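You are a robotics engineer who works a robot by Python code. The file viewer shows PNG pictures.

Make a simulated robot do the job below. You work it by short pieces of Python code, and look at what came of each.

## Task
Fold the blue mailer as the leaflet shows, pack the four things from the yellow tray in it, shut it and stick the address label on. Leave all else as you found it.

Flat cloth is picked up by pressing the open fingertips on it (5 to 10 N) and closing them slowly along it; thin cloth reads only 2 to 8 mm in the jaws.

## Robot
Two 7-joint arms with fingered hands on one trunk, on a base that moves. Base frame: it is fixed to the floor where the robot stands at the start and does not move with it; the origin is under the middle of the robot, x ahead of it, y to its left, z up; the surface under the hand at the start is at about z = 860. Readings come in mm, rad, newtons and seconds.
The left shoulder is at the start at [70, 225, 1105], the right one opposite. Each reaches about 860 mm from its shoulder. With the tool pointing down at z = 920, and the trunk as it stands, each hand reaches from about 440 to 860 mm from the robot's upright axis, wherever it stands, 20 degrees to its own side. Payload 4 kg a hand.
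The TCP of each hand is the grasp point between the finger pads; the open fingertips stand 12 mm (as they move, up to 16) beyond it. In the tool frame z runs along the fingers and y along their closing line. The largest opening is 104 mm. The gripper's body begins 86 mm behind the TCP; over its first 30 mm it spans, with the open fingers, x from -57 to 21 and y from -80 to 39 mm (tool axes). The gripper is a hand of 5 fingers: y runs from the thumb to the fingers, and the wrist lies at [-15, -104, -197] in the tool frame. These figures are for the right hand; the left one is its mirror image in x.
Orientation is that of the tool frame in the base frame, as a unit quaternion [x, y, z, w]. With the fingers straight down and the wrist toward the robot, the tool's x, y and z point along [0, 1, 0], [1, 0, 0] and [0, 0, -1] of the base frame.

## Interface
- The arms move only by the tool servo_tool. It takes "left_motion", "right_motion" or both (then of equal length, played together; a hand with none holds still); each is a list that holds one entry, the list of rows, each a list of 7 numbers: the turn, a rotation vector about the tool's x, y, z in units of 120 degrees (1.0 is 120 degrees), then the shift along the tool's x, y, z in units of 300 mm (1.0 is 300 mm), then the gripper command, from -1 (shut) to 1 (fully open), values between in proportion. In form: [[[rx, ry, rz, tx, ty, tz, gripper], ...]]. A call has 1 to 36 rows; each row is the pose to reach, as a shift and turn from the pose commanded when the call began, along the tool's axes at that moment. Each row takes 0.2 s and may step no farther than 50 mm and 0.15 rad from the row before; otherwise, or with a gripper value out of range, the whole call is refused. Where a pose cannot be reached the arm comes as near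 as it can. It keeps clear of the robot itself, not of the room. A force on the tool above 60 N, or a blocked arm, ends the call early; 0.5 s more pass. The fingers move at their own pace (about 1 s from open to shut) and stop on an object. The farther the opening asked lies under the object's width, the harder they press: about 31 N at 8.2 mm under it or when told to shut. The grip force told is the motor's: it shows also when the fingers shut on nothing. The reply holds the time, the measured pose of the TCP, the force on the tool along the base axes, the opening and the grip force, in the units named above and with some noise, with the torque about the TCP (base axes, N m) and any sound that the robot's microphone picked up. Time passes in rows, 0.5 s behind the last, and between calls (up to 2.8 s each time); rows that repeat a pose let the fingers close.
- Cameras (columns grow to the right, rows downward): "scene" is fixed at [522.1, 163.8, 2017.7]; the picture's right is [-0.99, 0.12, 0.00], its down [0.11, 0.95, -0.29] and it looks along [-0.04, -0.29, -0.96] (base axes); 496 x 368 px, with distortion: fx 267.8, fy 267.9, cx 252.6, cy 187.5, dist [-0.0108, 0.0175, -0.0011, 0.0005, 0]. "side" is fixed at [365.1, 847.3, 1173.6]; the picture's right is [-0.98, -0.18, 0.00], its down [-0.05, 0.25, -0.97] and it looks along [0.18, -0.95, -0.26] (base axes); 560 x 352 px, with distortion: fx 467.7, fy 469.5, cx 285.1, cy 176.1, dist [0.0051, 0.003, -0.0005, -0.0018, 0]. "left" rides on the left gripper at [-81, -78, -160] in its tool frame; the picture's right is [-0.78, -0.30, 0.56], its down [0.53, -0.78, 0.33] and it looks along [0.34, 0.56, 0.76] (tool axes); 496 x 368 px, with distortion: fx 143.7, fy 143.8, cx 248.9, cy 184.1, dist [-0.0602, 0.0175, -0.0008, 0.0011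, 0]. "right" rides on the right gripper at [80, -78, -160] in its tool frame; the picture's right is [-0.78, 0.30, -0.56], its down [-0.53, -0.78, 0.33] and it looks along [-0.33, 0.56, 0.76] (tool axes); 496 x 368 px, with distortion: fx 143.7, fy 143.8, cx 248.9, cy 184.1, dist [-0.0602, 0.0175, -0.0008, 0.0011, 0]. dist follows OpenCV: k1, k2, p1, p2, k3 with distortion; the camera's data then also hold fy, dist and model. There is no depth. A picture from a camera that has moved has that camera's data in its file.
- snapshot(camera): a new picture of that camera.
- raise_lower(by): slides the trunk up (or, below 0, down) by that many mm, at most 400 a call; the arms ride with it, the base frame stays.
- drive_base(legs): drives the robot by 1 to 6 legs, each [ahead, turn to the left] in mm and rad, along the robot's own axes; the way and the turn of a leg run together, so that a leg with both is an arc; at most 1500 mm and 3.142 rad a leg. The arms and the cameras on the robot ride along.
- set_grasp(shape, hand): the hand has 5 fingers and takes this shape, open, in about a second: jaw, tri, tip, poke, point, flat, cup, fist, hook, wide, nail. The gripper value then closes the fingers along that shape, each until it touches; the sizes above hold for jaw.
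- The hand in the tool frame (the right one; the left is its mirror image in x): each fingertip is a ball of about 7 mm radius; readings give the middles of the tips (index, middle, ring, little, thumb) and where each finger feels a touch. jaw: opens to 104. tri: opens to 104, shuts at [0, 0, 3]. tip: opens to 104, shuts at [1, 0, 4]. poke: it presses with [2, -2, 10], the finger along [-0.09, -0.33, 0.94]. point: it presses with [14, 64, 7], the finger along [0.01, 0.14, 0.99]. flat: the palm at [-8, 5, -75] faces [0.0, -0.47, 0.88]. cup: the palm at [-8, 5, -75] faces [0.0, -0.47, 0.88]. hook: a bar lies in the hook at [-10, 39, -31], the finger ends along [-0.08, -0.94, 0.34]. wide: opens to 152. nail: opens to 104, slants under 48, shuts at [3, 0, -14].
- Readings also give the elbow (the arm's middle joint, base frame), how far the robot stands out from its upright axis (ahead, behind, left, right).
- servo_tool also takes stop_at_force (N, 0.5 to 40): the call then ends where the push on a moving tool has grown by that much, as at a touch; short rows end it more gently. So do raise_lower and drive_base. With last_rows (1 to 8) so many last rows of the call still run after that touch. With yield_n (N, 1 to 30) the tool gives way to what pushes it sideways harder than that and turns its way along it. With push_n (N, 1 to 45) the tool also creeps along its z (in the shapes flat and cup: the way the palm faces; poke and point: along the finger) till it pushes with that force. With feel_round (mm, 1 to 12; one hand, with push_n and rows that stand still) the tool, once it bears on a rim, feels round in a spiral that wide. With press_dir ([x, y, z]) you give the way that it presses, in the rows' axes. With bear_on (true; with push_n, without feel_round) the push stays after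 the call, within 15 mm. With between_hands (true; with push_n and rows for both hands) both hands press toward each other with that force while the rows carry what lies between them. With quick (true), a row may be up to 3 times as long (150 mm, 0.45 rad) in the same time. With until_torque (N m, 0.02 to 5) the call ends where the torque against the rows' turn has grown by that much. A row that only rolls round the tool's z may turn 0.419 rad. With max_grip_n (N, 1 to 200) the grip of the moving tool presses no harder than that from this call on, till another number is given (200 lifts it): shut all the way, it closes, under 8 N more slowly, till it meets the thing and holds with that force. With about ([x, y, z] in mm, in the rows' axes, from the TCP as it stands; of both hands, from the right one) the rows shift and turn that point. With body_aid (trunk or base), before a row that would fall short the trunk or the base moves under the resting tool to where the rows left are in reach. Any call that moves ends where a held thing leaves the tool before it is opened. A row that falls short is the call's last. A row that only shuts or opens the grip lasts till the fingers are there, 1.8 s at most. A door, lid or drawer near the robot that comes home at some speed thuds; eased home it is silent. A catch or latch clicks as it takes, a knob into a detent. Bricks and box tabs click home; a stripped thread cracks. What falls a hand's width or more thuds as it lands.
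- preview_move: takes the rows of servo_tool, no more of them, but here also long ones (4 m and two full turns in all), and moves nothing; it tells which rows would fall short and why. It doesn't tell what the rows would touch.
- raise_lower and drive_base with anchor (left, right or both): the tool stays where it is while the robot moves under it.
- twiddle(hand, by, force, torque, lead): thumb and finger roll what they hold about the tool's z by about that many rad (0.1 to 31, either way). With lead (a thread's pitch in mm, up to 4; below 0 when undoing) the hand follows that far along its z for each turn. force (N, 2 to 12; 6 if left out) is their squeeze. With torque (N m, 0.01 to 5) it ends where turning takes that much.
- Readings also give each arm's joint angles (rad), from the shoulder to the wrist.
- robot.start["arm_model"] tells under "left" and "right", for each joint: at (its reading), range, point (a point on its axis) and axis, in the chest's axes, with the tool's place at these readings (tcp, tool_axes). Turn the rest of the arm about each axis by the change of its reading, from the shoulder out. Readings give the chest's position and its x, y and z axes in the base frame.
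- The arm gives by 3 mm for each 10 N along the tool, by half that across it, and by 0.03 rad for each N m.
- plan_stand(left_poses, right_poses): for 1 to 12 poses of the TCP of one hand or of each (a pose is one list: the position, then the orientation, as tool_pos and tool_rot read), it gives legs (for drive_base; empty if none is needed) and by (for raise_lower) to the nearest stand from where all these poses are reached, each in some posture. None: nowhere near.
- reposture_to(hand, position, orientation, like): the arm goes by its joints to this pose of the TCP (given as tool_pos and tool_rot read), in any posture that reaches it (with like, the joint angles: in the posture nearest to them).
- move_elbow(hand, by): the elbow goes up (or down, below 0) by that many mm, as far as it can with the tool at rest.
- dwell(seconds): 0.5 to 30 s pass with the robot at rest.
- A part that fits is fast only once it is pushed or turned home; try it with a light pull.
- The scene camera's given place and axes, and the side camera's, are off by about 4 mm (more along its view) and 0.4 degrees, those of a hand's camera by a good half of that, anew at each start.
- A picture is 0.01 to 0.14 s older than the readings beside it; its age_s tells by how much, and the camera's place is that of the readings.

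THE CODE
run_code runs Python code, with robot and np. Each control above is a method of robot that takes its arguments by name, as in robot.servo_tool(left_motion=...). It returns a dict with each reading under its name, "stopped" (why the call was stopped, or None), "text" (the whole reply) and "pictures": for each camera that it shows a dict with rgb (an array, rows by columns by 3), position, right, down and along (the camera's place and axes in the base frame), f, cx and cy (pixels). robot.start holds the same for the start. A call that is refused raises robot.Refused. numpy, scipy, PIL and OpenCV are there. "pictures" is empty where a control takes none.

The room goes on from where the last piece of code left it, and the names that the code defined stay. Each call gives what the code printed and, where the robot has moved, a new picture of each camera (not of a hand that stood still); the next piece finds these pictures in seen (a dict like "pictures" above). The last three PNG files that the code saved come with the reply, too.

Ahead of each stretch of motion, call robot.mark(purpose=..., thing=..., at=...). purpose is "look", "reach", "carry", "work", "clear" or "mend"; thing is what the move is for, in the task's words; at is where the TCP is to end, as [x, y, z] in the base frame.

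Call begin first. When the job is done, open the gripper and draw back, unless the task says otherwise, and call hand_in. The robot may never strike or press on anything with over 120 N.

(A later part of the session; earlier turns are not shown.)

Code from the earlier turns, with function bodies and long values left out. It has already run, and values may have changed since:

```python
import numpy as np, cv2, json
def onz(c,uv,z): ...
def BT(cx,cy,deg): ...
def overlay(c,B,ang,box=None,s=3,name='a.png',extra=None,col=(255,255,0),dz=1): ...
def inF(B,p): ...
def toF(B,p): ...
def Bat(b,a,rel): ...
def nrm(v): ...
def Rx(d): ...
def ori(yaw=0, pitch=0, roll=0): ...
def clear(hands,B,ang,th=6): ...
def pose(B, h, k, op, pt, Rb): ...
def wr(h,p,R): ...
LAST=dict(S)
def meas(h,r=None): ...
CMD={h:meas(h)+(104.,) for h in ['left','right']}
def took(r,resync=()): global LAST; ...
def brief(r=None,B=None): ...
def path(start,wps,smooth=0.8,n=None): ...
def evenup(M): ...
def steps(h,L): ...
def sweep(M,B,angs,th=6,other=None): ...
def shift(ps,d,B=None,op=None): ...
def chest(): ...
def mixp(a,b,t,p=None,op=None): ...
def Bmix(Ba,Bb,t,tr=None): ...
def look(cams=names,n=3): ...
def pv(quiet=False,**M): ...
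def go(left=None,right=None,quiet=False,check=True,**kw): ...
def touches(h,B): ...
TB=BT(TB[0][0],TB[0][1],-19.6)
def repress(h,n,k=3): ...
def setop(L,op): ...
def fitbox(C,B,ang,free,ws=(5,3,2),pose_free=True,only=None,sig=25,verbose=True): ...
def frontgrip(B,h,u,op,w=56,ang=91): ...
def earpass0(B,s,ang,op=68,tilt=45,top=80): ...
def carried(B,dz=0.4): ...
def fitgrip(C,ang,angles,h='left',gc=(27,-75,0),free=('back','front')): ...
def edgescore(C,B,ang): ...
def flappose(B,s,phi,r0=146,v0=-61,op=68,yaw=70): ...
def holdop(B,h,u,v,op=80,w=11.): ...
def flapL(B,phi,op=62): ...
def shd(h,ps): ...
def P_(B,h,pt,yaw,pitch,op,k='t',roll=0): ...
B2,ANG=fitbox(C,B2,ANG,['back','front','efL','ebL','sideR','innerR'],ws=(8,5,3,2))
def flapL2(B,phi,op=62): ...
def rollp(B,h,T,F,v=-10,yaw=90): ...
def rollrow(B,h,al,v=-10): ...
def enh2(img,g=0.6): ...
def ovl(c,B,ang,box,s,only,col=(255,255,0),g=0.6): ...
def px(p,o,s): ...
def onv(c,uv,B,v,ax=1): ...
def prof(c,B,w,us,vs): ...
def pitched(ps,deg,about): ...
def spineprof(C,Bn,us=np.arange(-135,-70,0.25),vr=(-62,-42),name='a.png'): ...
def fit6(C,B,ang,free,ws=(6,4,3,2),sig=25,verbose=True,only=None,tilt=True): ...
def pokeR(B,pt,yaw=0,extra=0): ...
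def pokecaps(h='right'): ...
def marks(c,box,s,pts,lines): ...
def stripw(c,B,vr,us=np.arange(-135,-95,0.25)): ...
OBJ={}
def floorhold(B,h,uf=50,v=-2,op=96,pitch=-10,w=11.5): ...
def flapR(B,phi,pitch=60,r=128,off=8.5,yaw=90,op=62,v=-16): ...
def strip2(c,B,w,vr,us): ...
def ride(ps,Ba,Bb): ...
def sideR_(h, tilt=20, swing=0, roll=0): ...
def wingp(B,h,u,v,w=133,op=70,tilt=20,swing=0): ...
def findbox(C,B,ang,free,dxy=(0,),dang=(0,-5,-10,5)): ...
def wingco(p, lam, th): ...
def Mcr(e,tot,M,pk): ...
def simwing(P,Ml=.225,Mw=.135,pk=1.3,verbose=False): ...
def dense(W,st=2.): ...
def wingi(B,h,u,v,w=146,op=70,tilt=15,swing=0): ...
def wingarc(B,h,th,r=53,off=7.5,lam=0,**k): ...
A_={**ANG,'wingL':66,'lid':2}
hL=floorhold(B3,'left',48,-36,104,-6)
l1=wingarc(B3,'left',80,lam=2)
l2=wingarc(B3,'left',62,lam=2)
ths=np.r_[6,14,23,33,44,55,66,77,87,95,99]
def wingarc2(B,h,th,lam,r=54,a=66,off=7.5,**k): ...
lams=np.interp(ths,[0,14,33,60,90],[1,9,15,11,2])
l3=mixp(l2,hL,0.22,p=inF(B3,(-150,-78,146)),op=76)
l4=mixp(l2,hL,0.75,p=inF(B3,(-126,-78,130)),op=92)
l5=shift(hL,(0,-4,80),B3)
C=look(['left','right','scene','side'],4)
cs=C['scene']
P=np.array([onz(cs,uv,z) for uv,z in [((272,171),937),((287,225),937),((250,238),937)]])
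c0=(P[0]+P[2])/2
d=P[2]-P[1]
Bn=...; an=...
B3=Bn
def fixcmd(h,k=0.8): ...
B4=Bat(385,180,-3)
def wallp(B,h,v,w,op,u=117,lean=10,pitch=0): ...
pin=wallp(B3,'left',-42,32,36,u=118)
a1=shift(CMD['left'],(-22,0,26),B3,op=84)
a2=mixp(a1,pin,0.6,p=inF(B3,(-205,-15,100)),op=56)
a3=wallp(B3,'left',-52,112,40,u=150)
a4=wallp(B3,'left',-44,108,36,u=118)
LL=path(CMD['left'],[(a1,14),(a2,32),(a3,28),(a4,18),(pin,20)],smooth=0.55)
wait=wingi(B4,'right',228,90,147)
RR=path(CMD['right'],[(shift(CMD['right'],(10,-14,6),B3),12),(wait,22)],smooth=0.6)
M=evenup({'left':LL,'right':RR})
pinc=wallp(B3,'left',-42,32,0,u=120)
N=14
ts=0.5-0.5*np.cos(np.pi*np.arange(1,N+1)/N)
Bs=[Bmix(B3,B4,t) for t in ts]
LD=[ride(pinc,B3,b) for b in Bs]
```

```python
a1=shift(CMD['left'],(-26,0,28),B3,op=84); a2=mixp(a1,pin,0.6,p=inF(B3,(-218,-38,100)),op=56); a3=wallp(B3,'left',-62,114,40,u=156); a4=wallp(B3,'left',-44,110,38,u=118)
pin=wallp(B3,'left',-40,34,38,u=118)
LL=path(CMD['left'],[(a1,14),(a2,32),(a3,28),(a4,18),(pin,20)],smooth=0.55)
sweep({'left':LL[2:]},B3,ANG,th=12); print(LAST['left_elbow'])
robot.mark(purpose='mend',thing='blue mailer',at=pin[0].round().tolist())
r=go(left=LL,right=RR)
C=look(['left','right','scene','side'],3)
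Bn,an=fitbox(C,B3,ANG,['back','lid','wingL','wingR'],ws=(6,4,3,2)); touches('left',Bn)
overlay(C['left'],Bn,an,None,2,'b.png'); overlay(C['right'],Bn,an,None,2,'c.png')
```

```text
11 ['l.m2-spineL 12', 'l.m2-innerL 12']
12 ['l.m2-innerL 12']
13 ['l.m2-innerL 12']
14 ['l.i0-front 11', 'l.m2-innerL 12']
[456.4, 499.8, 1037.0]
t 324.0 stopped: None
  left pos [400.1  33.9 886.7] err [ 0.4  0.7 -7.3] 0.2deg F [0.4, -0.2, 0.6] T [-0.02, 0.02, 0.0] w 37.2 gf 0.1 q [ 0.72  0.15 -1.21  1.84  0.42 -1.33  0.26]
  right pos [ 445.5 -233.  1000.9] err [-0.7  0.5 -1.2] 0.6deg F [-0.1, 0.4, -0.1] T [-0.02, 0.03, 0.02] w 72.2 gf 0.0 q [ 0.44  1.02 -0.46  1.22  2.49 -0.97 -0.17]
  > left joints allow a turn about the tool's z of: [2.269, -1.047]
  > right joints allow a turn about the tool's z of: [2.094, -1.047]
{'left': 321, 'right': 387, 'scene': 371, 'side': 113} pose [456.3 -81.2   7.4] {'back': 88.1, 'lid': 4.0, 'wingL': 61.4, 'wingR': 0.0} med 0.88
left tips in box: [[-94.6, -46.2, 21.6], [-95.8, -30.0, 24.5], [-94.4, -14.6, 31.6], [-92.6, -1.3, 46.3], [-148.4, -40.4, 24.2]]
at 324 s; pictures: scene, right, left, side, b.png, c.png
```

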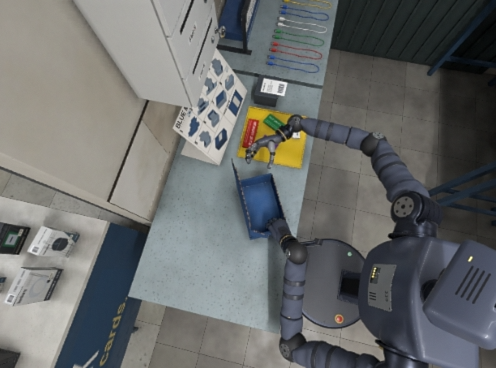

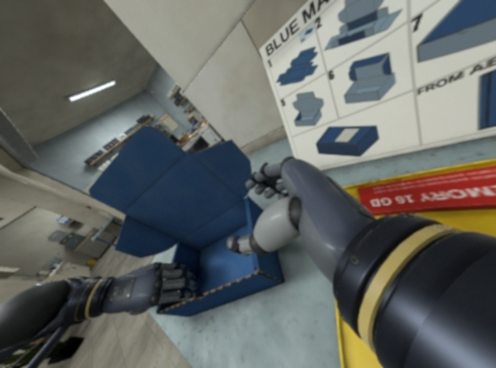

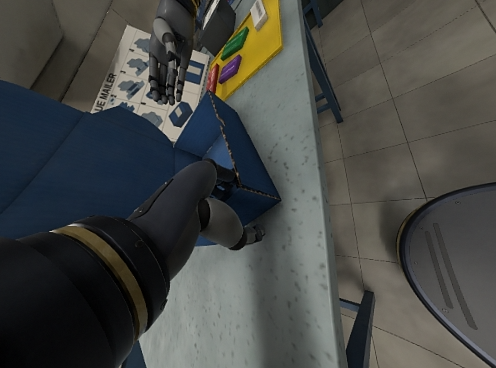

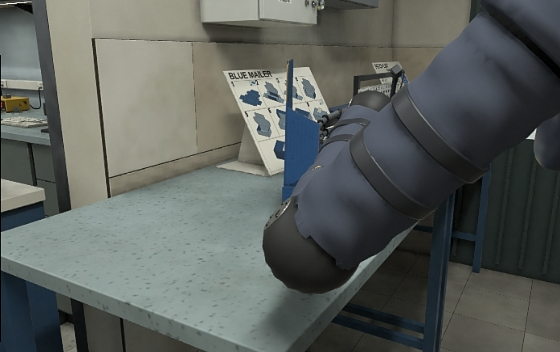

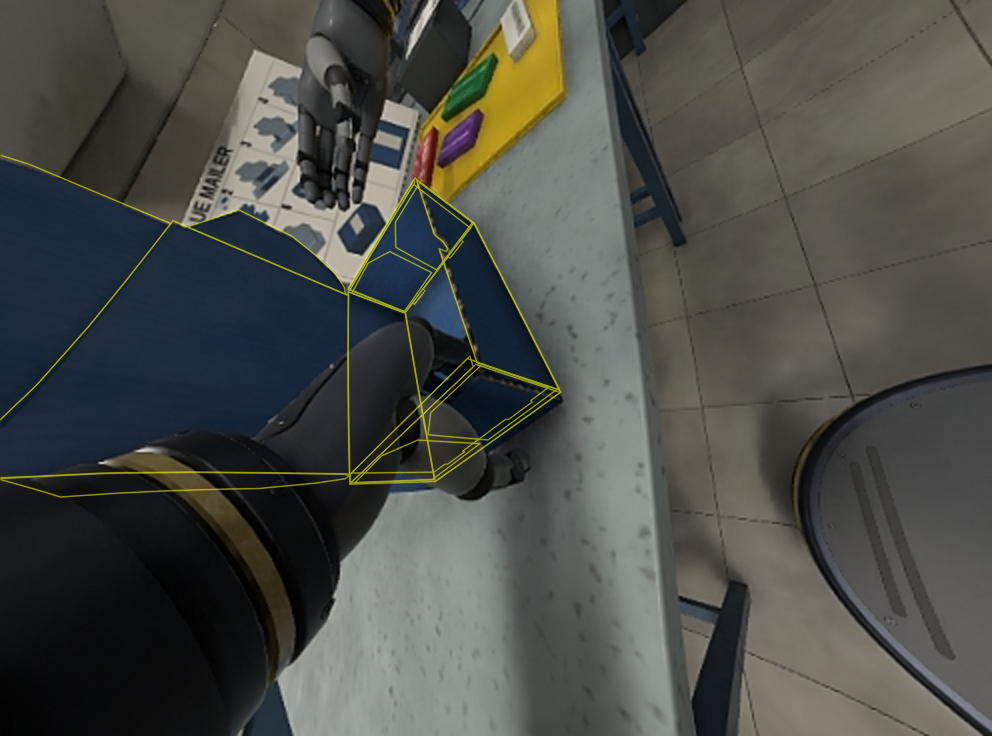

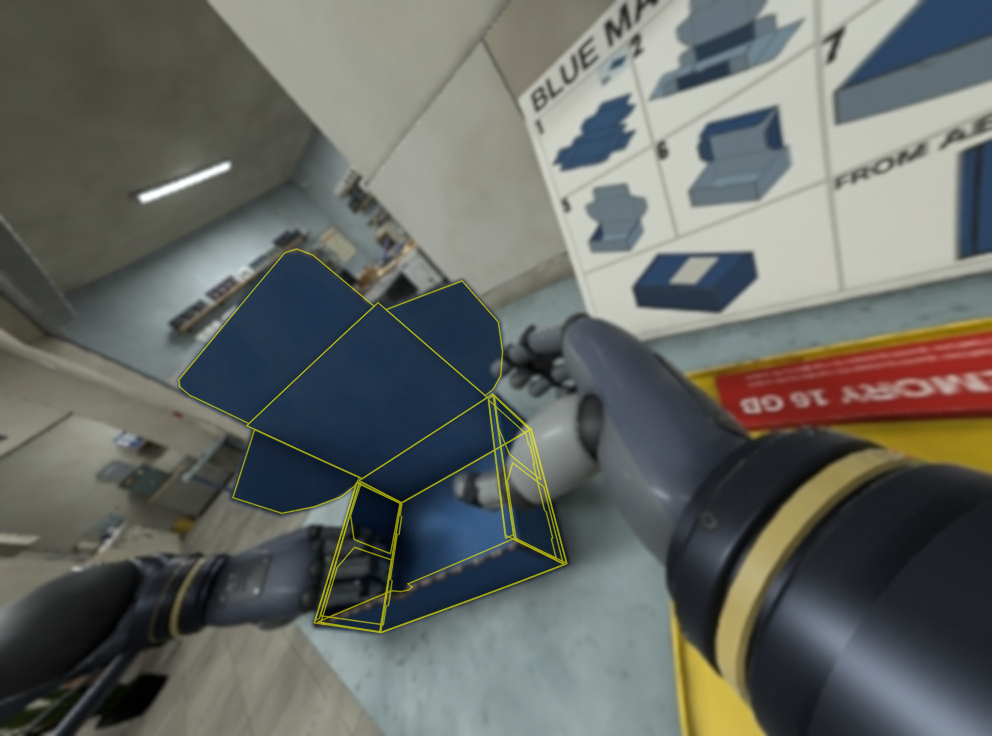

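```python
print(fixcmd('left',0.95))
B3=BT(455.3,-80,7.3)
pinc=wallp(B3,'left',-40,30,0,u=120.5)
N=14; ts=0.5-0.5*np.cos(np.pi*np.arange(1,N+1)/N); Bs=[Bmix(B3,B4,t) for t in ts]
robot.mark(purpose='mend',thing='blue mailer',at=ride(pinc,B3,B4)[0].round().tolist())
r=go(left=[setop([pinc],22)[0],pinc,pinc],max_grip_n=18)
LD=[shift(ride(pinc,B3,b),(0,0,0.5)) for b in Bs]
r=go(left=LD+[shift(LD[-1],(0,0,-1),op=20),shift(LD[-1],(0,0,-2),op=38)])
C=look(['left','right','scene','side'],3)
Bn,an=findbox(C,B4,{**ANG,'wingL':63},['back','lid','wingL','front'],dang=(4,-4,0)); touches('left',Bn); touches('right',Bn); print(toF(TB,Bn[0]).round())
overlay(C['left'],Bn,an,None,2,'b.png'); overlay(C['right'],Bn,an,None,2,'c.png')
```

```text
[ 0.35   0.663 -7.3  ]
t 326.2 stopped: None
  left pos [400.3  35.1 889.2] err [-0.   0.7 -0.8] 0.2deg F [0.2, -0.3, 0.3] T [0.01, -0.01, -0.01] w 4.8 gf 17.7 q [ 0.73  0.15 -1.21  1.85  0.43 -1.33  0.26]
  right pos [ 445.5 -233.  1000.9] err [-0.7  0.5 -1.2] 0.6deg F [0.1, -0.6, 0.5] T [0.0, 0.0, -0.02] w 72.2 gf 0.2 q [ 0.44  1.02 -0.46  1.22  2.49 -0.97 -0.17]
  > left_mean force: [0.0, 0.04, 0.39]
  > left_touch: [[-6.8, 5.1, 4.3], [11.1, 4.8, 2.4], [27.4, 3.1, 0.2], [41.9, 0.6, -13.4], [-1.0, -5.3, 3.1]]
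  > right_mean force: [-0.2, 0.17, -0.06]
  > left joints allow a turn about the tool's z of: [2.269, -1.047]
t 329.9 stopped: None
  left pos [501.5 128.2 888.7] err [0.8 1.7 0.2] 0.3deg F [0.9, 0.3, -1.2] T [-0.03, 0.01, 0.0] w 22.0 gf 0.1 q [ 0.86  0.51 -1.12  1.75  1.18 -1.08 -0.62]
  right pos [ 445.5 -232.9 1000.9] err [-0.7  0.6 -1.2] 0.6deg F [-0.2, -0.1, 0.0] T [-0.01, -0.01, -0.02] w 72.2 gf 0.0 q [ 0.44  1.02 -0.46  1.22  2.49 -0.97 -0.17]
  > left joints allow a turn about the tool's z of: [2.793, -2.443]
{'left': 247, 'right': 389, 'scene': 399, 'side': 29} pose [507.2   0.2 -16.6] {'back': 91.0, 'lid': -0.3, 'wingL': 63.7, 'front': 89.0} med 0.84
{'left': 189, 'right': 287, 'scene': 257, 'side': 22} pose [503.7  -0.7 -18.8] {'back': 97.2, 'lid': -7.7, 'wingL': 55.6, 'front': 89.8} med 1.0
{'left': 227, 'right': 352, 'scene': 373, 'side': 24} pose [506.6   0.2 -17.4] {'back': 93.3, 'lid': -2.5, 'wingL': 62.3, 'front': 89.2} med 0.89
left tips in box: [[-102.0, -50.7, 23.3], [-102.5, -32.1, 27.7], [-101.1, -18.8, 33.4], [-99.8, -5.7, 47.6], [-139.2, -41.7, 25.7]]
right tips in box: [[238.8, 53.9, 145.0], [243.6, 53.5, 129.1], [251.5, 53.7, 114.6], [267.9, 52.9, 103.5], [234.2, -31.2, 139.9]]
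[380. 194.   0.]
at 330 s; pictures: scene, left, side, b.png, c.png
```

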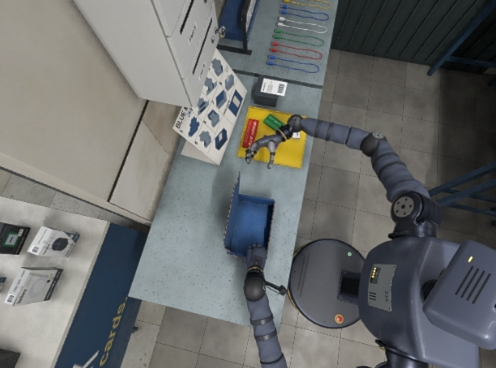

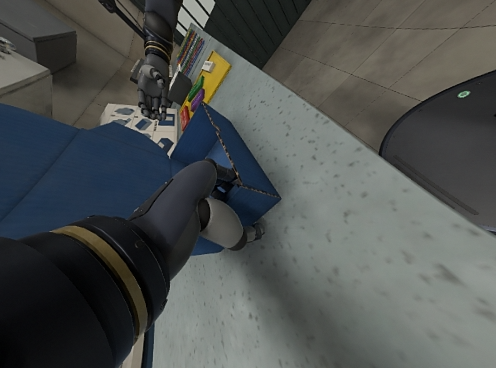

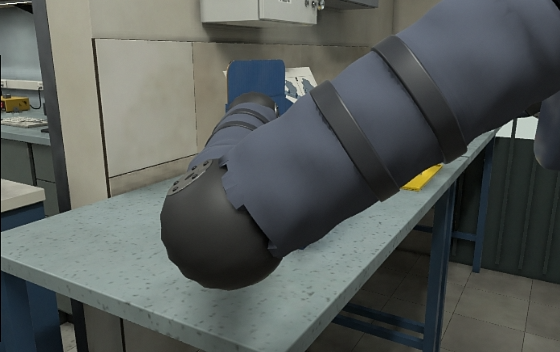

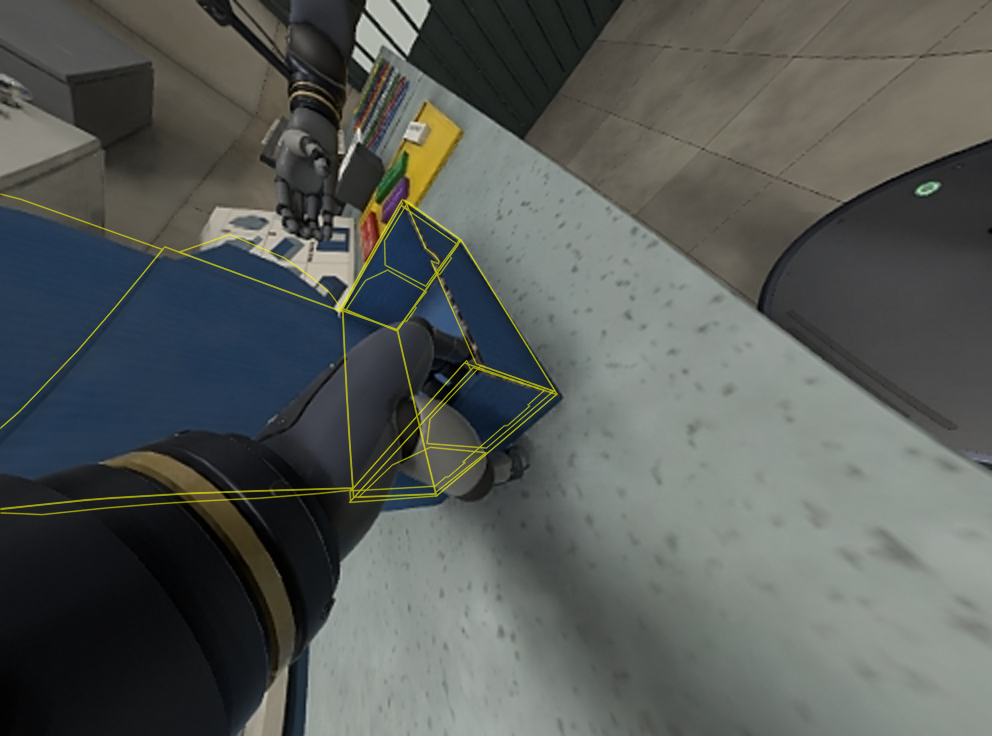

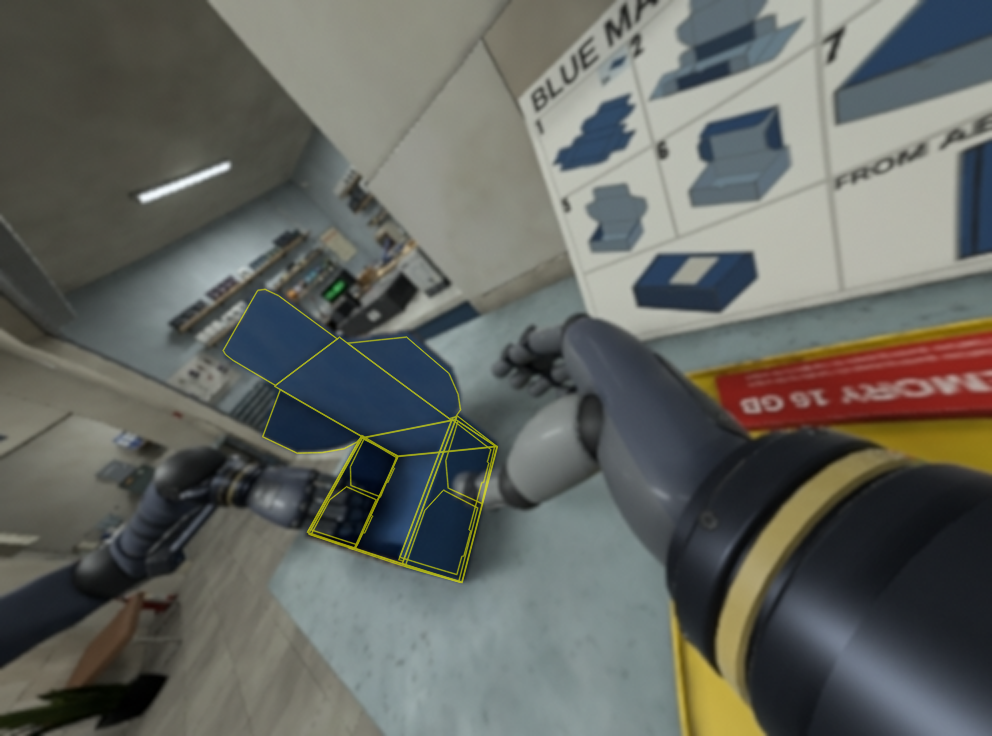

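```python
B4=BT(507.2,0.2,-16.6); ANG.update(back=90,lid=1,wingL=63,front=89)
hL=pose(B4,'left','i',104,(-50,-44,11.5),Rx(7)@ori(-90,-6))
print(clear({'left':hL},B4,ANG,14))
hLh=shift(hL,(0,0,5)); L1=[mixp(CMD['left'],hLh,t) for t in (0.12,0.3,0.5,0.7,0.88,1)]+[shift(hL,(0,0,2)),shift(hL,(0,0,-1)),shift(hL,(0,0,-5))]
sweep({'left':L1[:6]},B4,ANG,th=5)
R1=path(CMD['right'],[(wingi(B4,'right',205,94,146),14),(wingi(B4,'right',165,92,145),10)],smooth=0.6,n=9)
sweep({'right':R1},B4,ANG,th=8)
R2=[wingarc2(B4,'right',t,l) for t,l in zip(ths,lams)]
if pv(left=L1,right=R1+R2):
    robot.mark(purpose='reach',thing="right wing of the mailer's lid",at=R1[-1][0].round().tolist())
    r=go(left=L1,right=R1,quiet=True)
    r=repress('left',20,5); brief(); touches('right',B4); touches('left',B4)
    C=look(['left','right','scene','side'],3)
    Bn,an=fitbox(C,B4,ANG,['back','lid','wingL'],ws=(4,3,2))
    overlay(C['right'],Bn,an,None,2,'c.png')
```

```text
['l.i2-base 2', 'l.t0-efL 13', 'l.t0-sideL 9', 'l.t0-spineL 9', 'l.i2-TABLE 4']
20 rows; ['every row is in reach']
t 334.5 stopped: None
  left pos [499.9 115.1 875.9] err [-0.2  0.5  5.7] 2.2deg F [1.8, 4.1, 19.4] T [-1.05, 0.14, -0.01] w 96.6 gf 0.0 q [ 0.87  0.44 -1.15  1.7   1.07 -1.13 -0.44]
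  right pos [ 506.1 -176.3 1000.2] err [-0.5  0.5  0.1] 0.2deg F [0.3, 0.0, 0.1] T [-0.02, 0.04, 0.02] w 72.2 gf 0.0 q [ 0.62  0.86 -0.57  1.16  2.34 -0.98 -0.1 ]
  > left_mean force: [0.13, 3.24, 15.7]
  > left_still pressing with: 20
  > left_touch: [-, [7.2, 61.3, 11.7], -, -, -]
  > right_mean force: [0.03, 0.26, -0.16]
  > left joints allow a turn about the tool's z of: [2.793, -2.269]
right tips in box: [[164.1, 91.5, 144.2], [168.9, 91.4, 128.3], [176.8, 92.2, 113.8], [193.2, 92.8, 102.6], [166.5, 6.3, 139.3]]
left touch in box: [None, [-47.7, -30.3, 1.2], None, None, None]
left tips in box: [[-49.2, -45.0, 8.7], [-50.5, -27.1, 9.9], [-48.9, -12.3, 14.8], [-50.1, 0.9, 36.8], [-167.4, -40.3, 18.9]]
{'left': 262, 'right': 356, 'scene': 411, 'side': 43} pose [506.2   1.6 -16.3] {'back': 90.2, 'lid': 0.5, 'wingL': 63.4} med 0.8
at 338 s; pictures: scene, right, left, side, c.png
```

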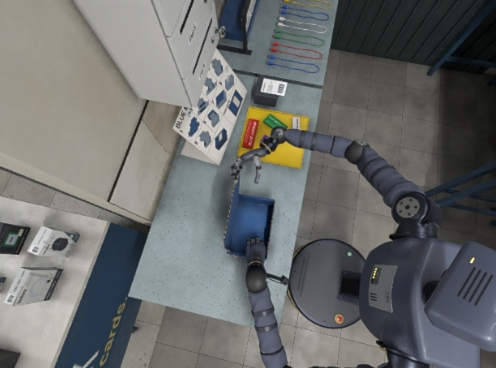

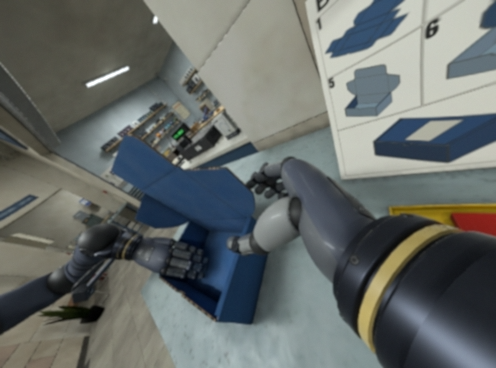

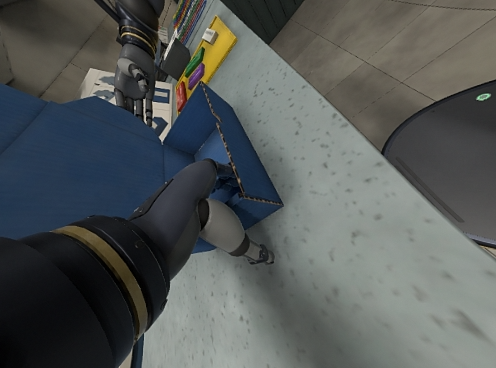

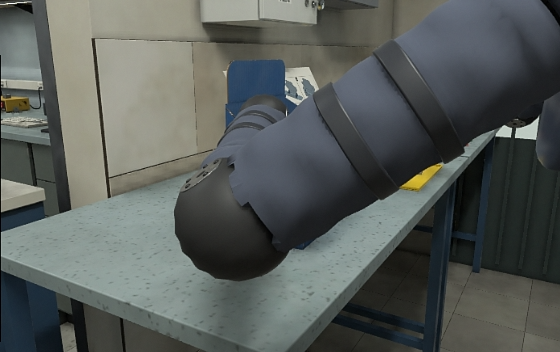

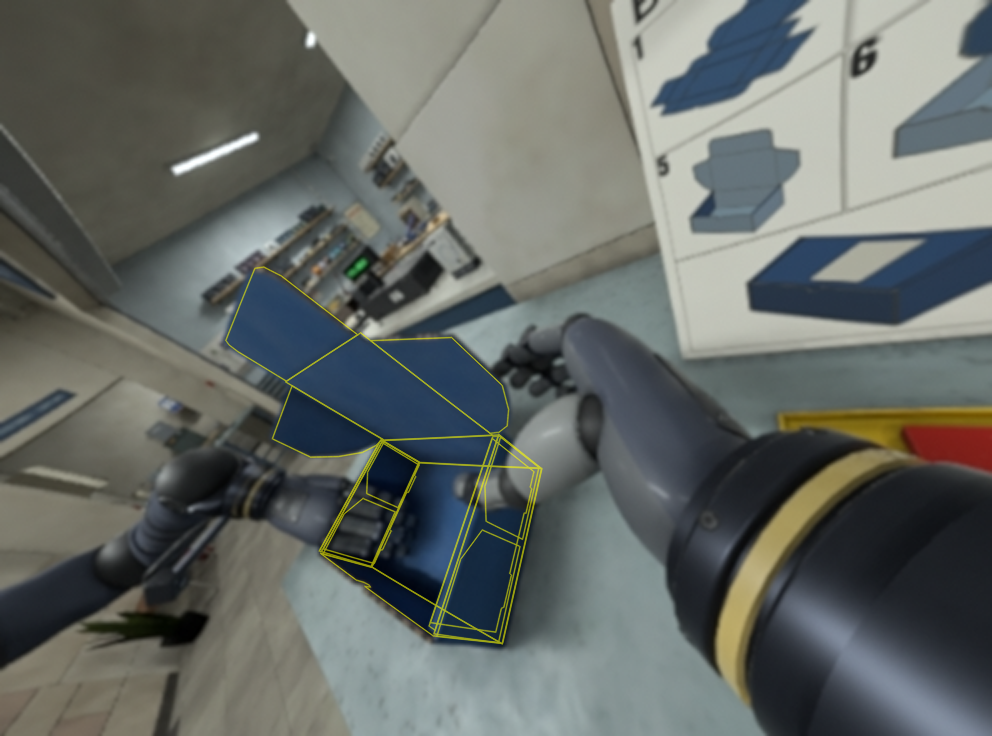

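```python
B4=BT(506.6,1.0,-16.4)
R2=[wingarc2(B4,'right',t,l) for t,l in zip(ths,lams)]
robot.mark(purpose='work',thing="right wing of the mailer's lid",at=R2[-1][0].round().tolist())
r=go(right=R2[:6]); touches('right',B4)
C=look(['left','right','scene'],3)
Bn,an=fitbox(C,B4,{**ANG,'lid':12,'wingR':52},['back','lid','wingR'],ws=(8,5,3,2))
overlay(C['right'],Bn,an,None,2,'c.png')
```

```text
t 339.7 stopped: None
  left pos [500.2 115.2 875.5] err [0.1 0.6 5.3] 2.6deg F [-0.1, 5.7, 18.6] T [-1.15, 0.17, -0.09] w 97.9 gf 0.1 q [ 0.87  0.44 -1.15  1.7   1.07 -1.13 -0.45]
  right pos [ 446.5 -139.8  988.3] err [ 0.3 -0.2 -1. ] 0.3deg F [0.8, -2.6, 0.3] T [-0.02, 0.04, -0.08] w 71.2 gf 0.0 q [ 0.34  1.01 -0.48  1.47  2.44 -0.84 -0.13]
  > left_still pressing with: 20
  > left_touch: [-, [8.0, 62.8, 10.6], -, -, -]
  > right_touch: [[6.3, 39.5, 7.6], [-6.6, 42.1, 12.0], -, -, -]
  > right joints allow a turn about the tool's z of: [2.443, -1.396]
right touch in box: [[143.1, 21.6, 132.4], [142.2, 24.2, 118.8], None, None, None]
right tips in box: [[146.6, 25.2, 133.4], [151.6, 24.2, 116.5], [159.4, 25.0, 102.1], [175.9, 25.6, 90.9], [149.1, -61.0, 127.3]]
{'left': 321, 'right': 392, 'scene': 397} pose [506.1   2.  -16.8] {'back': 90.0, 'lid': 10.1, 'wingR': 53.6} med 0.74
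at 344 s; pictures: scene, right, side, c.png
```

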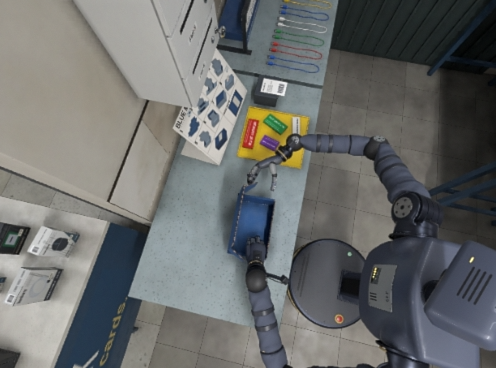

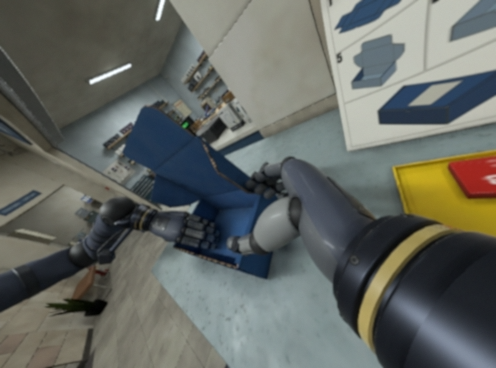

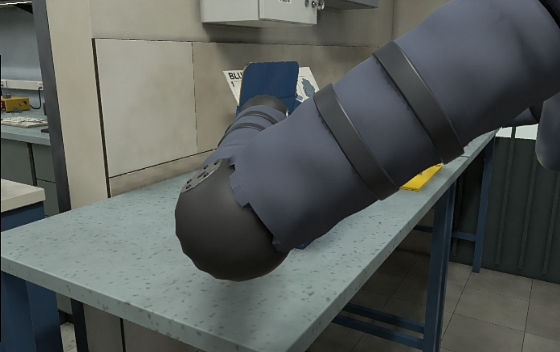

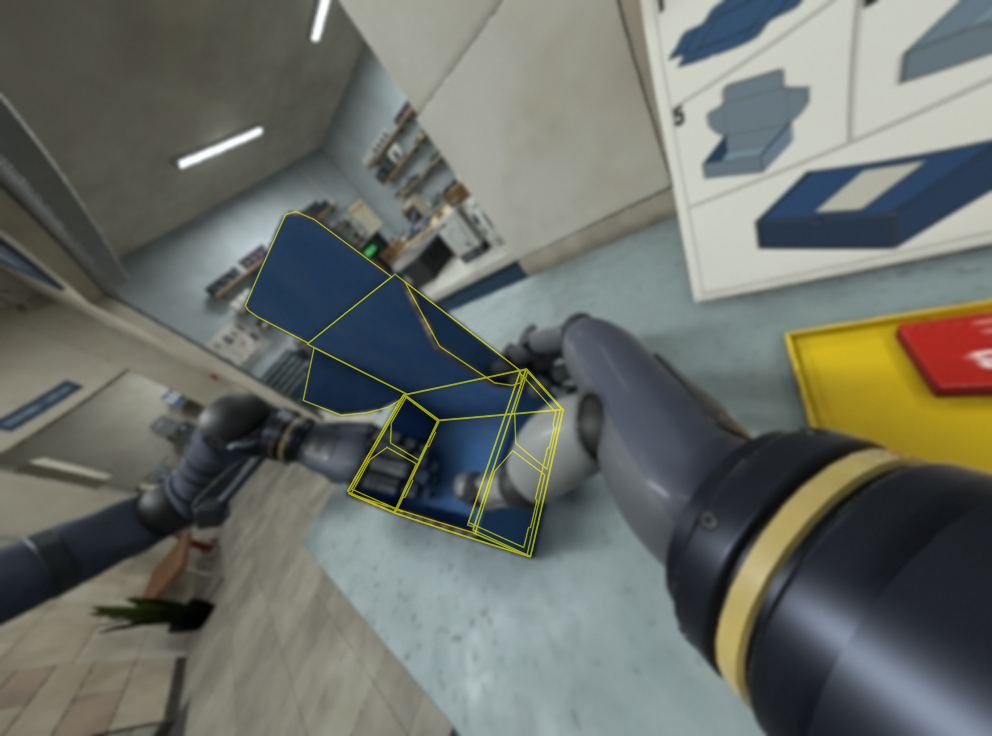

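```python
A_={**ANG,'wingR':64,'lid':1}
def tuckp(B,th,lam,p,op,r=52,u=45,push=0,h='right'):
    l=np.radians(lam); c=np.array([76.3-150.5*np.sin(l),77.7+150.5*np.cos(l)]); t=np.radians(th+lam); q=c+r*np.array([-np.sin(t),np.cos(t)])
    q=q+push*nrm(np.array([76.3,77.7])-q)
    return pose(B,h,[0,0,3.],op,(u,q[0],q[1]),ori(0,p))
R3=[wingarc2(B4,'right',t,l) for t,l in [(66,8),(77,5),(87,2),(95,1),(99,1)]]
rel=[wingarc2(B4,'right',t,1) for t in (88,74,60)]
over=tuckp(B4,0,1,12,44,r=92)
w1=mixp(rel[-1],over,0.15,p=inF(B4,(190,0,185)),op=64); w2=mixp(rel[-1],over,0.6,p=inF(B4,(170,45,295)),op=50); w3=mixp(rel[-1],over,0.92,p=inF(B4,(95,70,332)),op=44)
R4=path(rel[-1],[(w1,26),(w2,34),(w3,30),(over,18)],smooth=0.6)
sweep({'right':R4},B4,A_,th=14,other=None)
TH_=np.r_[3,8,15,23,32,41,50,59,68,77,85,93,100,105,108]
PP=np.interp(TH_,[0,45,80,108],[12,55,80,95]); LM=np.interp(TH_,[0,8,30,70,108],[1,5,7,5,3]); PU=np.interp(TH_,[0,12,40,75],[0,3,4,1])
T1=[tuckp(B4,t,l,p,0,push=pu) for t,l,p,pu in zip(TH_,LM,PP,PU)]
pin=tuckp(B4,0,1,12,0)
hLm=meas('left')+(104,)
for t,l,p in zip(TH_,LM,T1):
    c=[x for x in clear({'right':p,'left':hLm},B4,{**A_,'tuck':t,'lid':l},14) if x[0]!='l' and not x.startswith(('r.t2-tuck','r.i2-tuck','r.m2-tuck'))]
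    if c: print(t,c)
if pv(right=R3+rel+R4+[setop([pin],30)[0]]+T1):
    print(steps('right',R3+rel+R4))
    r=go(right=R3,quiet=True); print(LAST['right_force']); touches('right',B4)
    robot.mark(purpose='reach',thing="front tuck of the mailer's lid",at=over[0].round().tolist())
    r=go(right=rel+R4)
    C=look(['left','right','scene','side'],4)
    Bn,an=fitbox(C,B4,A_,['back','lid','wingR','wingL','tuck'],ws=(6,4,3,2)); touches('right',Bn)
    overlay(C['right'],Bn,an,None,2,'c.png'); overlay(C['left'],Bn,an,None,2,'b.png')
```

```text
0 ['r.i2-wingR 10']
39 rows; ['every row is in reach']
(np.float64(25.07673563046945), np.float64(0.12183843062549225))
[-0.8, -2.6, -0.1]
right touch in box: [[101.4, 22.4, 143.8], None, None, None, None]
right tips in box: [[110.0, 18.8, 142.4], [114.9, 20.1, 125.8], [122.8, 20.9, 111.4], [139.2, 21.4, 100.2], [112.4, -65.1, 136.7]]
t 351.2 stopped: None
  left pos [500.5 114.1 876.6] err [ 0.4 -0.5  6.4] 2.8deg F [-0.9, 2.4, 19.6] T [-1.21, 0.17, -0.04] w 97.6 gf 0.0 q [ 0.87  0.44 -1.14  1.7   1.07 -1.12 -0.45]
  right pos [ 563.5  -62.2 1181.1] err [ 1.1  0.1 -2. ] 0.2deg F [-0.5, -0.1, 0.3] T [0.0, -0.04, 0.01] w 43.6 gf 0.0 q [ 1.47  0.68 -1.08  1.82  0.9  -1.49  0.88]
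  > left_still pressing with: 20
  > left_touch: [-, [7.4, 62.4, 11.0], -, -, -]
  > right joints allow a turn about the tool's z of: [2.618, -2.618]
{'left': 304, 'right': 270, 'scene': 266, 'side': 40} pose [505.4   3.5 -16.9] {'back': 92.1, 'lid': -2.7, 'wingR': 66.2, 'wingL': 60.8, 'tuck': 5.4} med 0.83
right tips in box: [[40.1, 103.8, 322.3], [56.9, 104.4, 323.2], [73.0, 104.3, 327.1], [88.4, 104.3, 339.7], [46.2, 45.8, 311.7]]
at 353 s; pictures: scene, right, side, c.png, b.png
```

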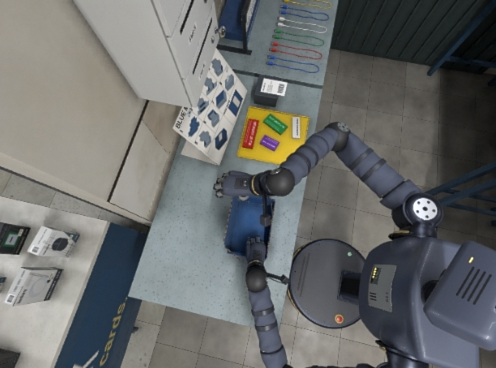

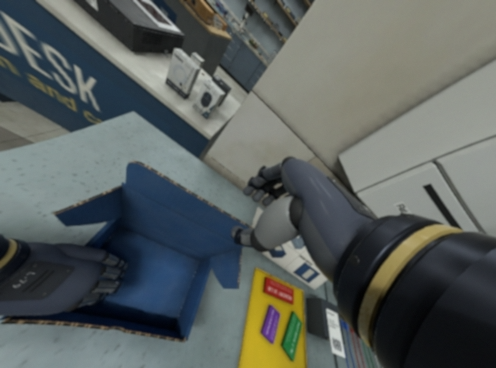

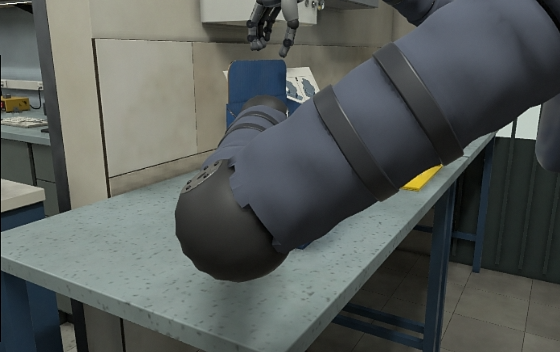

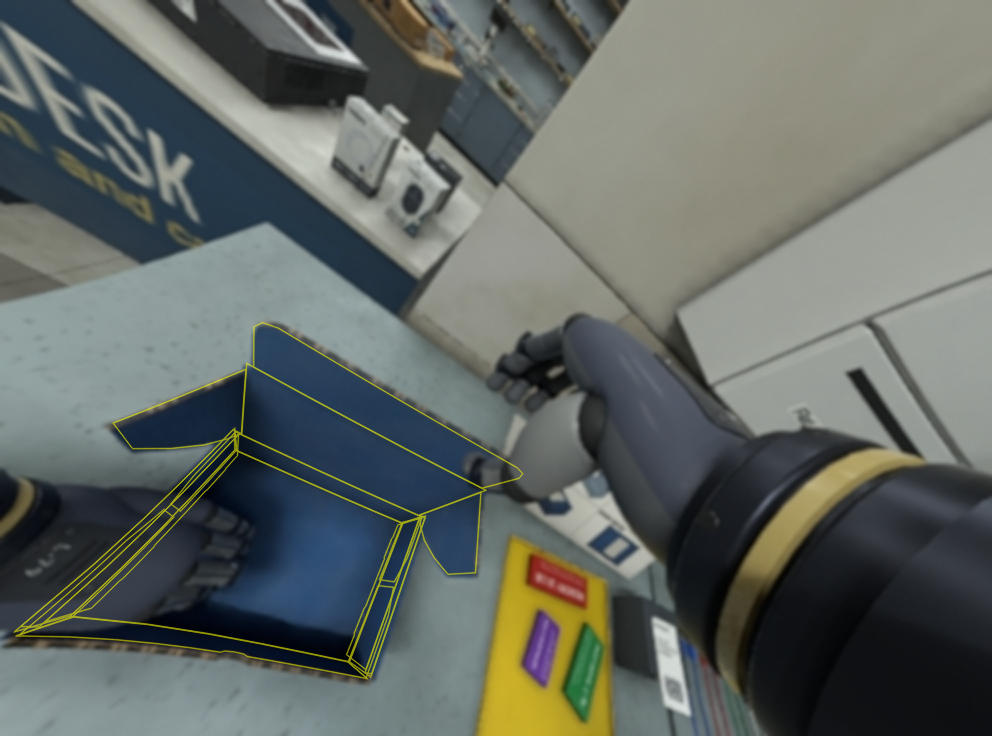

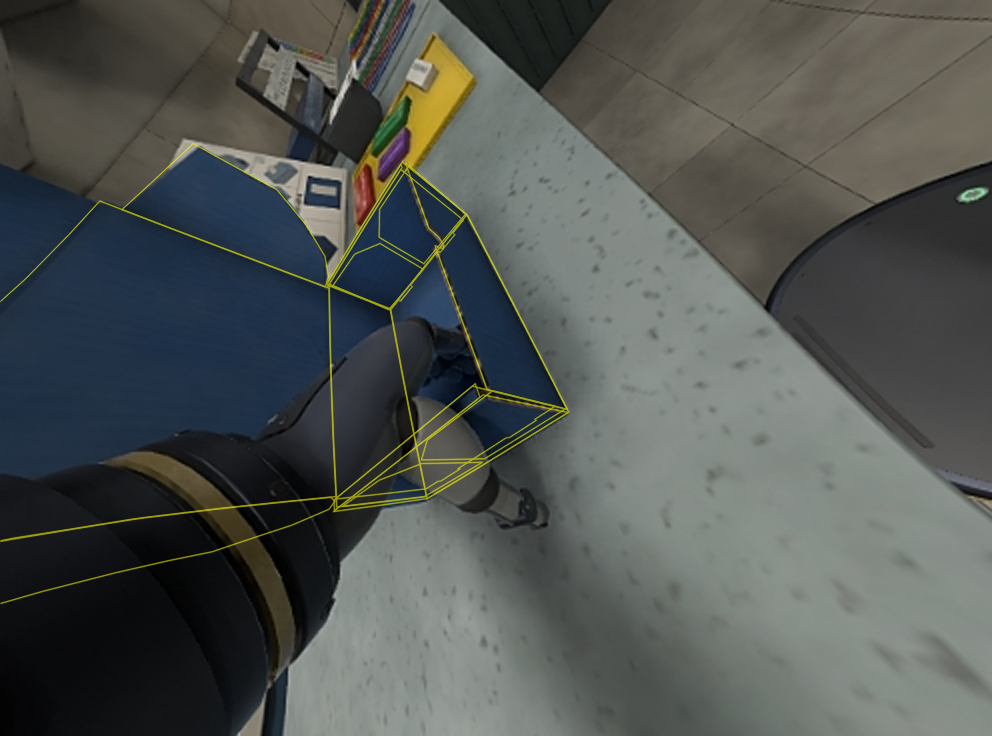

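```python
B4=BT(506.0,2.3,-16.7); ANG.update(wingR=66,wingL=62,lid=1)
fixcmd('right',0.7)
pin=tuckp(B4,0,1,12,0)
L=[tuckp(B4,0,1,12,40,r=78),tuckp(B4,0,1,12,32,r=62),tuckp(B4,0,1,12,22,r=53),pin,pin]
robot.mark(purpose='reach',thing="front tuck of the mailer's lid",at=pin[0].round().tolist())
r=go(right=L,max_grip_n=22); touches('right',B4)
T1=[tuckp(B4,t,l,p,0,push=pu) for t,l,p,pu in zip(TH_,LM,PP,PU)]
if LAST['right_grasp_force']>12 and LAST.get('right_touch'):
    robot.mark(purpose='work',thing="front tuck of the mailer's lid",at=T1[-1][0].round().tolist())
    r=go(right=T1[:8]); touches('right',B4); print((np.array(LAST['right_force'])@B4[1]).round(1))
    C=look(['left','right','scene','side'],3)
    Bn,an=fitbox(C,B4,{**ANG,'lid':6,'tuck':56},['back','lid','tuck'],ws=(8,5,3,2))
    overlay(C['right'],Bn,an,None,2,'c.png'); overlay(C['side'],Bn,an,(160,20,400,260),3,'b.png')
```

```text
t 354.5 stopped: None
  left pos [500.8 114.  877. ] err [ 0.7 -0.6  6.8] 2.9deg F [0.2, 2.6, 20.8] T [-1.19, 0.17, -0.03] w 97.6 gf 0.1 q [ 0.87  0.44 -1.14  1.7   1.07 -1.12 -0.45]
  right pos [ 561.3  -62.2 1142.1] err [-0.9 -0.7 -1. ] 0.5deg F [0.7, -0.5, 0.2] T [-0.02, 0.02, 0.02] w 10.1 gf 0.0 q [ 1.39  0.71 -1.1   1.86  0.84 -1.44  0.92]
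  > left_still pressing with: 20
  > left_touch: [-, [7.2, 62.1, 12.7], -, -, -]
  > right joints allow a turn about the tool's z of: [2.443, -3.316]
right tips in box: [[39.8, 81.5, 280.6], [56.8, 83.0, 280.7], [73.4, 80.5, 283.0], [89.0, 80.7, 296.4], [45.3, 58.0, 275.7]]
at 355 s; pictures: scene, right, side
```

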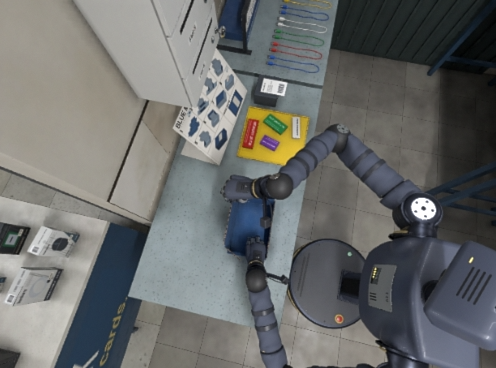

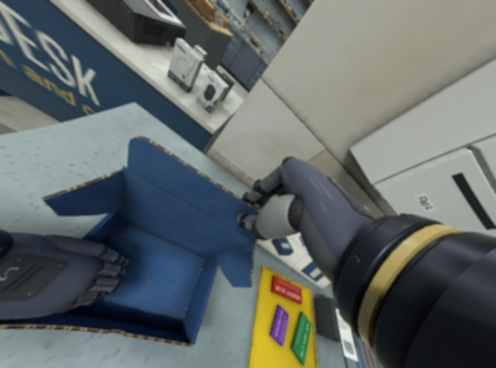

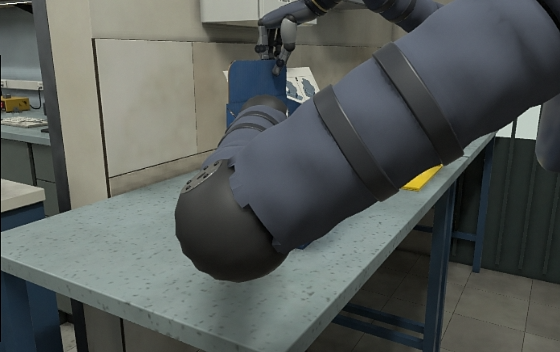

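```python
r=took(robot.dwell(seconds=0.6)); brief(); touches('right',B4)
if LAST['right_grasp_force']>12 and LAST.get('right_touch'):
    robot.mark(purpose='work',thing="front tuck of the mailer's lid",at=T1[-1][0].round().tolist())
    r=go(right=T1[:8]); touches('right',B4); print((np.array(LAST['right_force'])@B4[1]).round(1))
    C=look(['left','right','scene','side'],3)
    Bn,an=fitbox(C,B4,{**ANG,'lid':6,'tuck':56},['back','lid','tuck'],ws=(8,5,3,2))
    overlay(C['right'],Bn,an,None,2,'c.png'); overlay(C['side'],Bn,an,(160,20,400,260),3,'b.png')
```

```text
t 357.5 stopped: None
  left pos [500.2 114.  876.1] err [ 0.1 -0.6  5.9] 2.7deg F [0.0, 1.4, 19.4] T [-1.13, 0.15, -0.04] w 98.1 gf 0.2 q [ 0.87  0.44 -1.15  1.7   1.07 -1.12 -0.45]
  right pos [ 561.6  -62.3 1142.2] err [-0.6 -0.8 -0.9] 0.2deg F [-0.1, -0.8, -0.9] T [0.07, 0.09, 0.12] w 0.0 gf 22.0 q [ 1.39  0.7  -1.1   1.86  0.83 -1.44  0.92]
  > left_mean force: [-0.45, 1.88, 18.81]
  > left_still pressing with: 20
  > left_touch: [-, [6.7, 61.5, 11.2], -, -, -]
  > right_mean force: [-0.61, -0.04, -0.17]
  > right_touch: [[6.4, -3.3, 3.2], [-10.9, -2.4, 2.4], [-27.2, -2.1, -1.5], [-42.6, -1.1, -12.4], [0.1, -6.5, 3.7]]
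right touch in box: [[39.5, 69.2, 278.4], [56.8, 70.0, 279.3], [73.1, 69.5, 283.2], [88.5, 68.3, 294.1], [45.8, 66.2, 277.2]]
right tips in box: [[40.7, 73.4, 277.9], [57.0, 76.0, 280.2], [73.5, 75.3, 282.9], [88.1, 72.4, 294.6], [46.0, 62.8, 276.9]]
Traceback (most recent call last):
  File "code133", line 4, in <module>
    r=go(right=T1[:8]); touches('right',B4); print((np.array(LAST['right_force'])@B4[1]).round(1))
  File "code24", line 13, in go
    s=steps(h,M[h]); assert s[0]<49.9 and s[1]<0.149,(h,s)
                            ^^^^^^^^^^^^^^^^^^^^^^^^
AssertionError: ('right', (np.float64(13.600137764062527), np.float64(0.15009831567151247)))
at 357 s; pictures: scene, side
```

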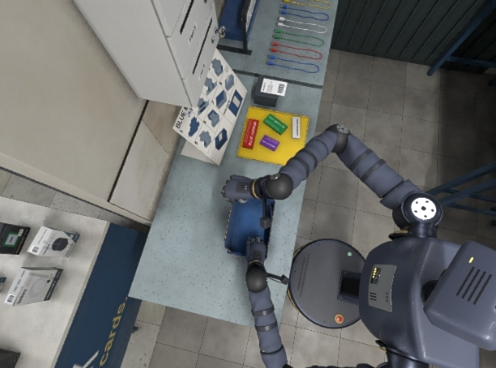

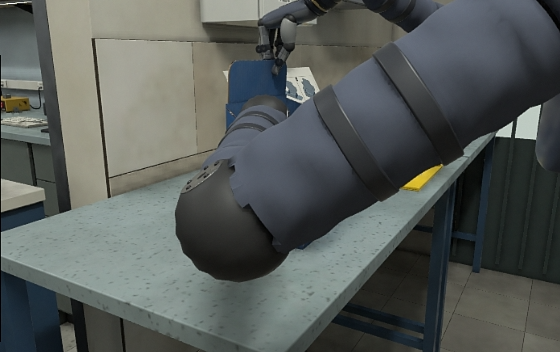

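```python
TH_=np.r_[3,8,15,22,30,38,46,54,62,70,78,86,94,101,106,109]
PP=np.interp(TH_,[0,45,80,108],[12,55,80,95]); LM=np.interp(TH_,[0,8,30,70,108],[1,4,6,4,2]); PU=np.interp(TH_,[0,12,40,75],[1,4,5,2])
T1=[tuckp(B4,t,l,p,0,push=pu,r=51) for t,l,p,pu in zip(TH_,LM,PP,PU)]
robot.mark(purpose='work',thing="front tuck of the mailer's lid",at=T1[-1][0].round().tolist())
r=go(right=T1[:8]); touches('right',B4); print((np.array(LAST['right_force'])@B4[1]).round(1))
C=look(['left','right','scene','side'],3)
Bn,an=fitbox(C,B4,{**ANG,'lid':6,'tuck':56},['back','lid','tuck'],ws=(8,5,3,2))
overlay(C['right'],Bn,an,None,2,'c.png'); overlay(C['side'],Bn,an,(160,20,400,260),3,'b.png')
```

```text
t 359.4 stopped: None
  left pos [500.4 114.3 876.3] err [ 0.3 -0.3  6.1] 2.9deg F [0.6, 1.7, 19.8] T [-1.23, 0.18, 0.04] w 97.6 gf 0.1 q [ 0.87  0.44 -1.15  1.7   1.07 -1.12 -0.45]
  right pos [ 507.8  -46.3 1116. ] err [-3.1 -0.2  4.1] 0.8deg F [-2.1, 1.5, 6.6] T [-0.16, 0.07, 0.12] w 0.0 gf 21.9 q [ 0.85  0.94 -1.24  2.3  -0.62 -1.16  1.56]
  > left_still pressing with: 20
  > left_touch: [-, [6.8, 61.1, 11.5], -, -, -]
  > right_touch: [[5.9, -1.9, 3.9], [-11.2, -1.7, 3.6], [-27.4, -1.0, -0.5], [-43.6, -0.7, -12.5], [-0.2, -4.2, 3.1]]
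  > right joints allow a turn about the tool's z of: [1.92, -1.745]
right touch in box: [[40.1, 18.2, 252.4], [57.2, 18.1, 252.9], [73.4, 15.0, 255.6], [89.7, 4.7, 261.7], [46.3, 16.4, 250.8]]
right tips in box: [[40.0, 19.5, 255.1], [57.1, 20.5, 258.4], [73.7, 17.1, 259.1], [89.1, 7.6, 264.9], [45.9, 14.0, 247.3]]
[-0.8 -2.4  6.6]
{'left': 328, 'right': 246, 'scene': 232, 'side': 18} pose [506.8   3.4 -16.9] {'back': 89.5, 'lid': 5.9, 'tuck': 56.2} med 0.55
at 366 s; pictures: scene, right, side, c.png, b.png
```

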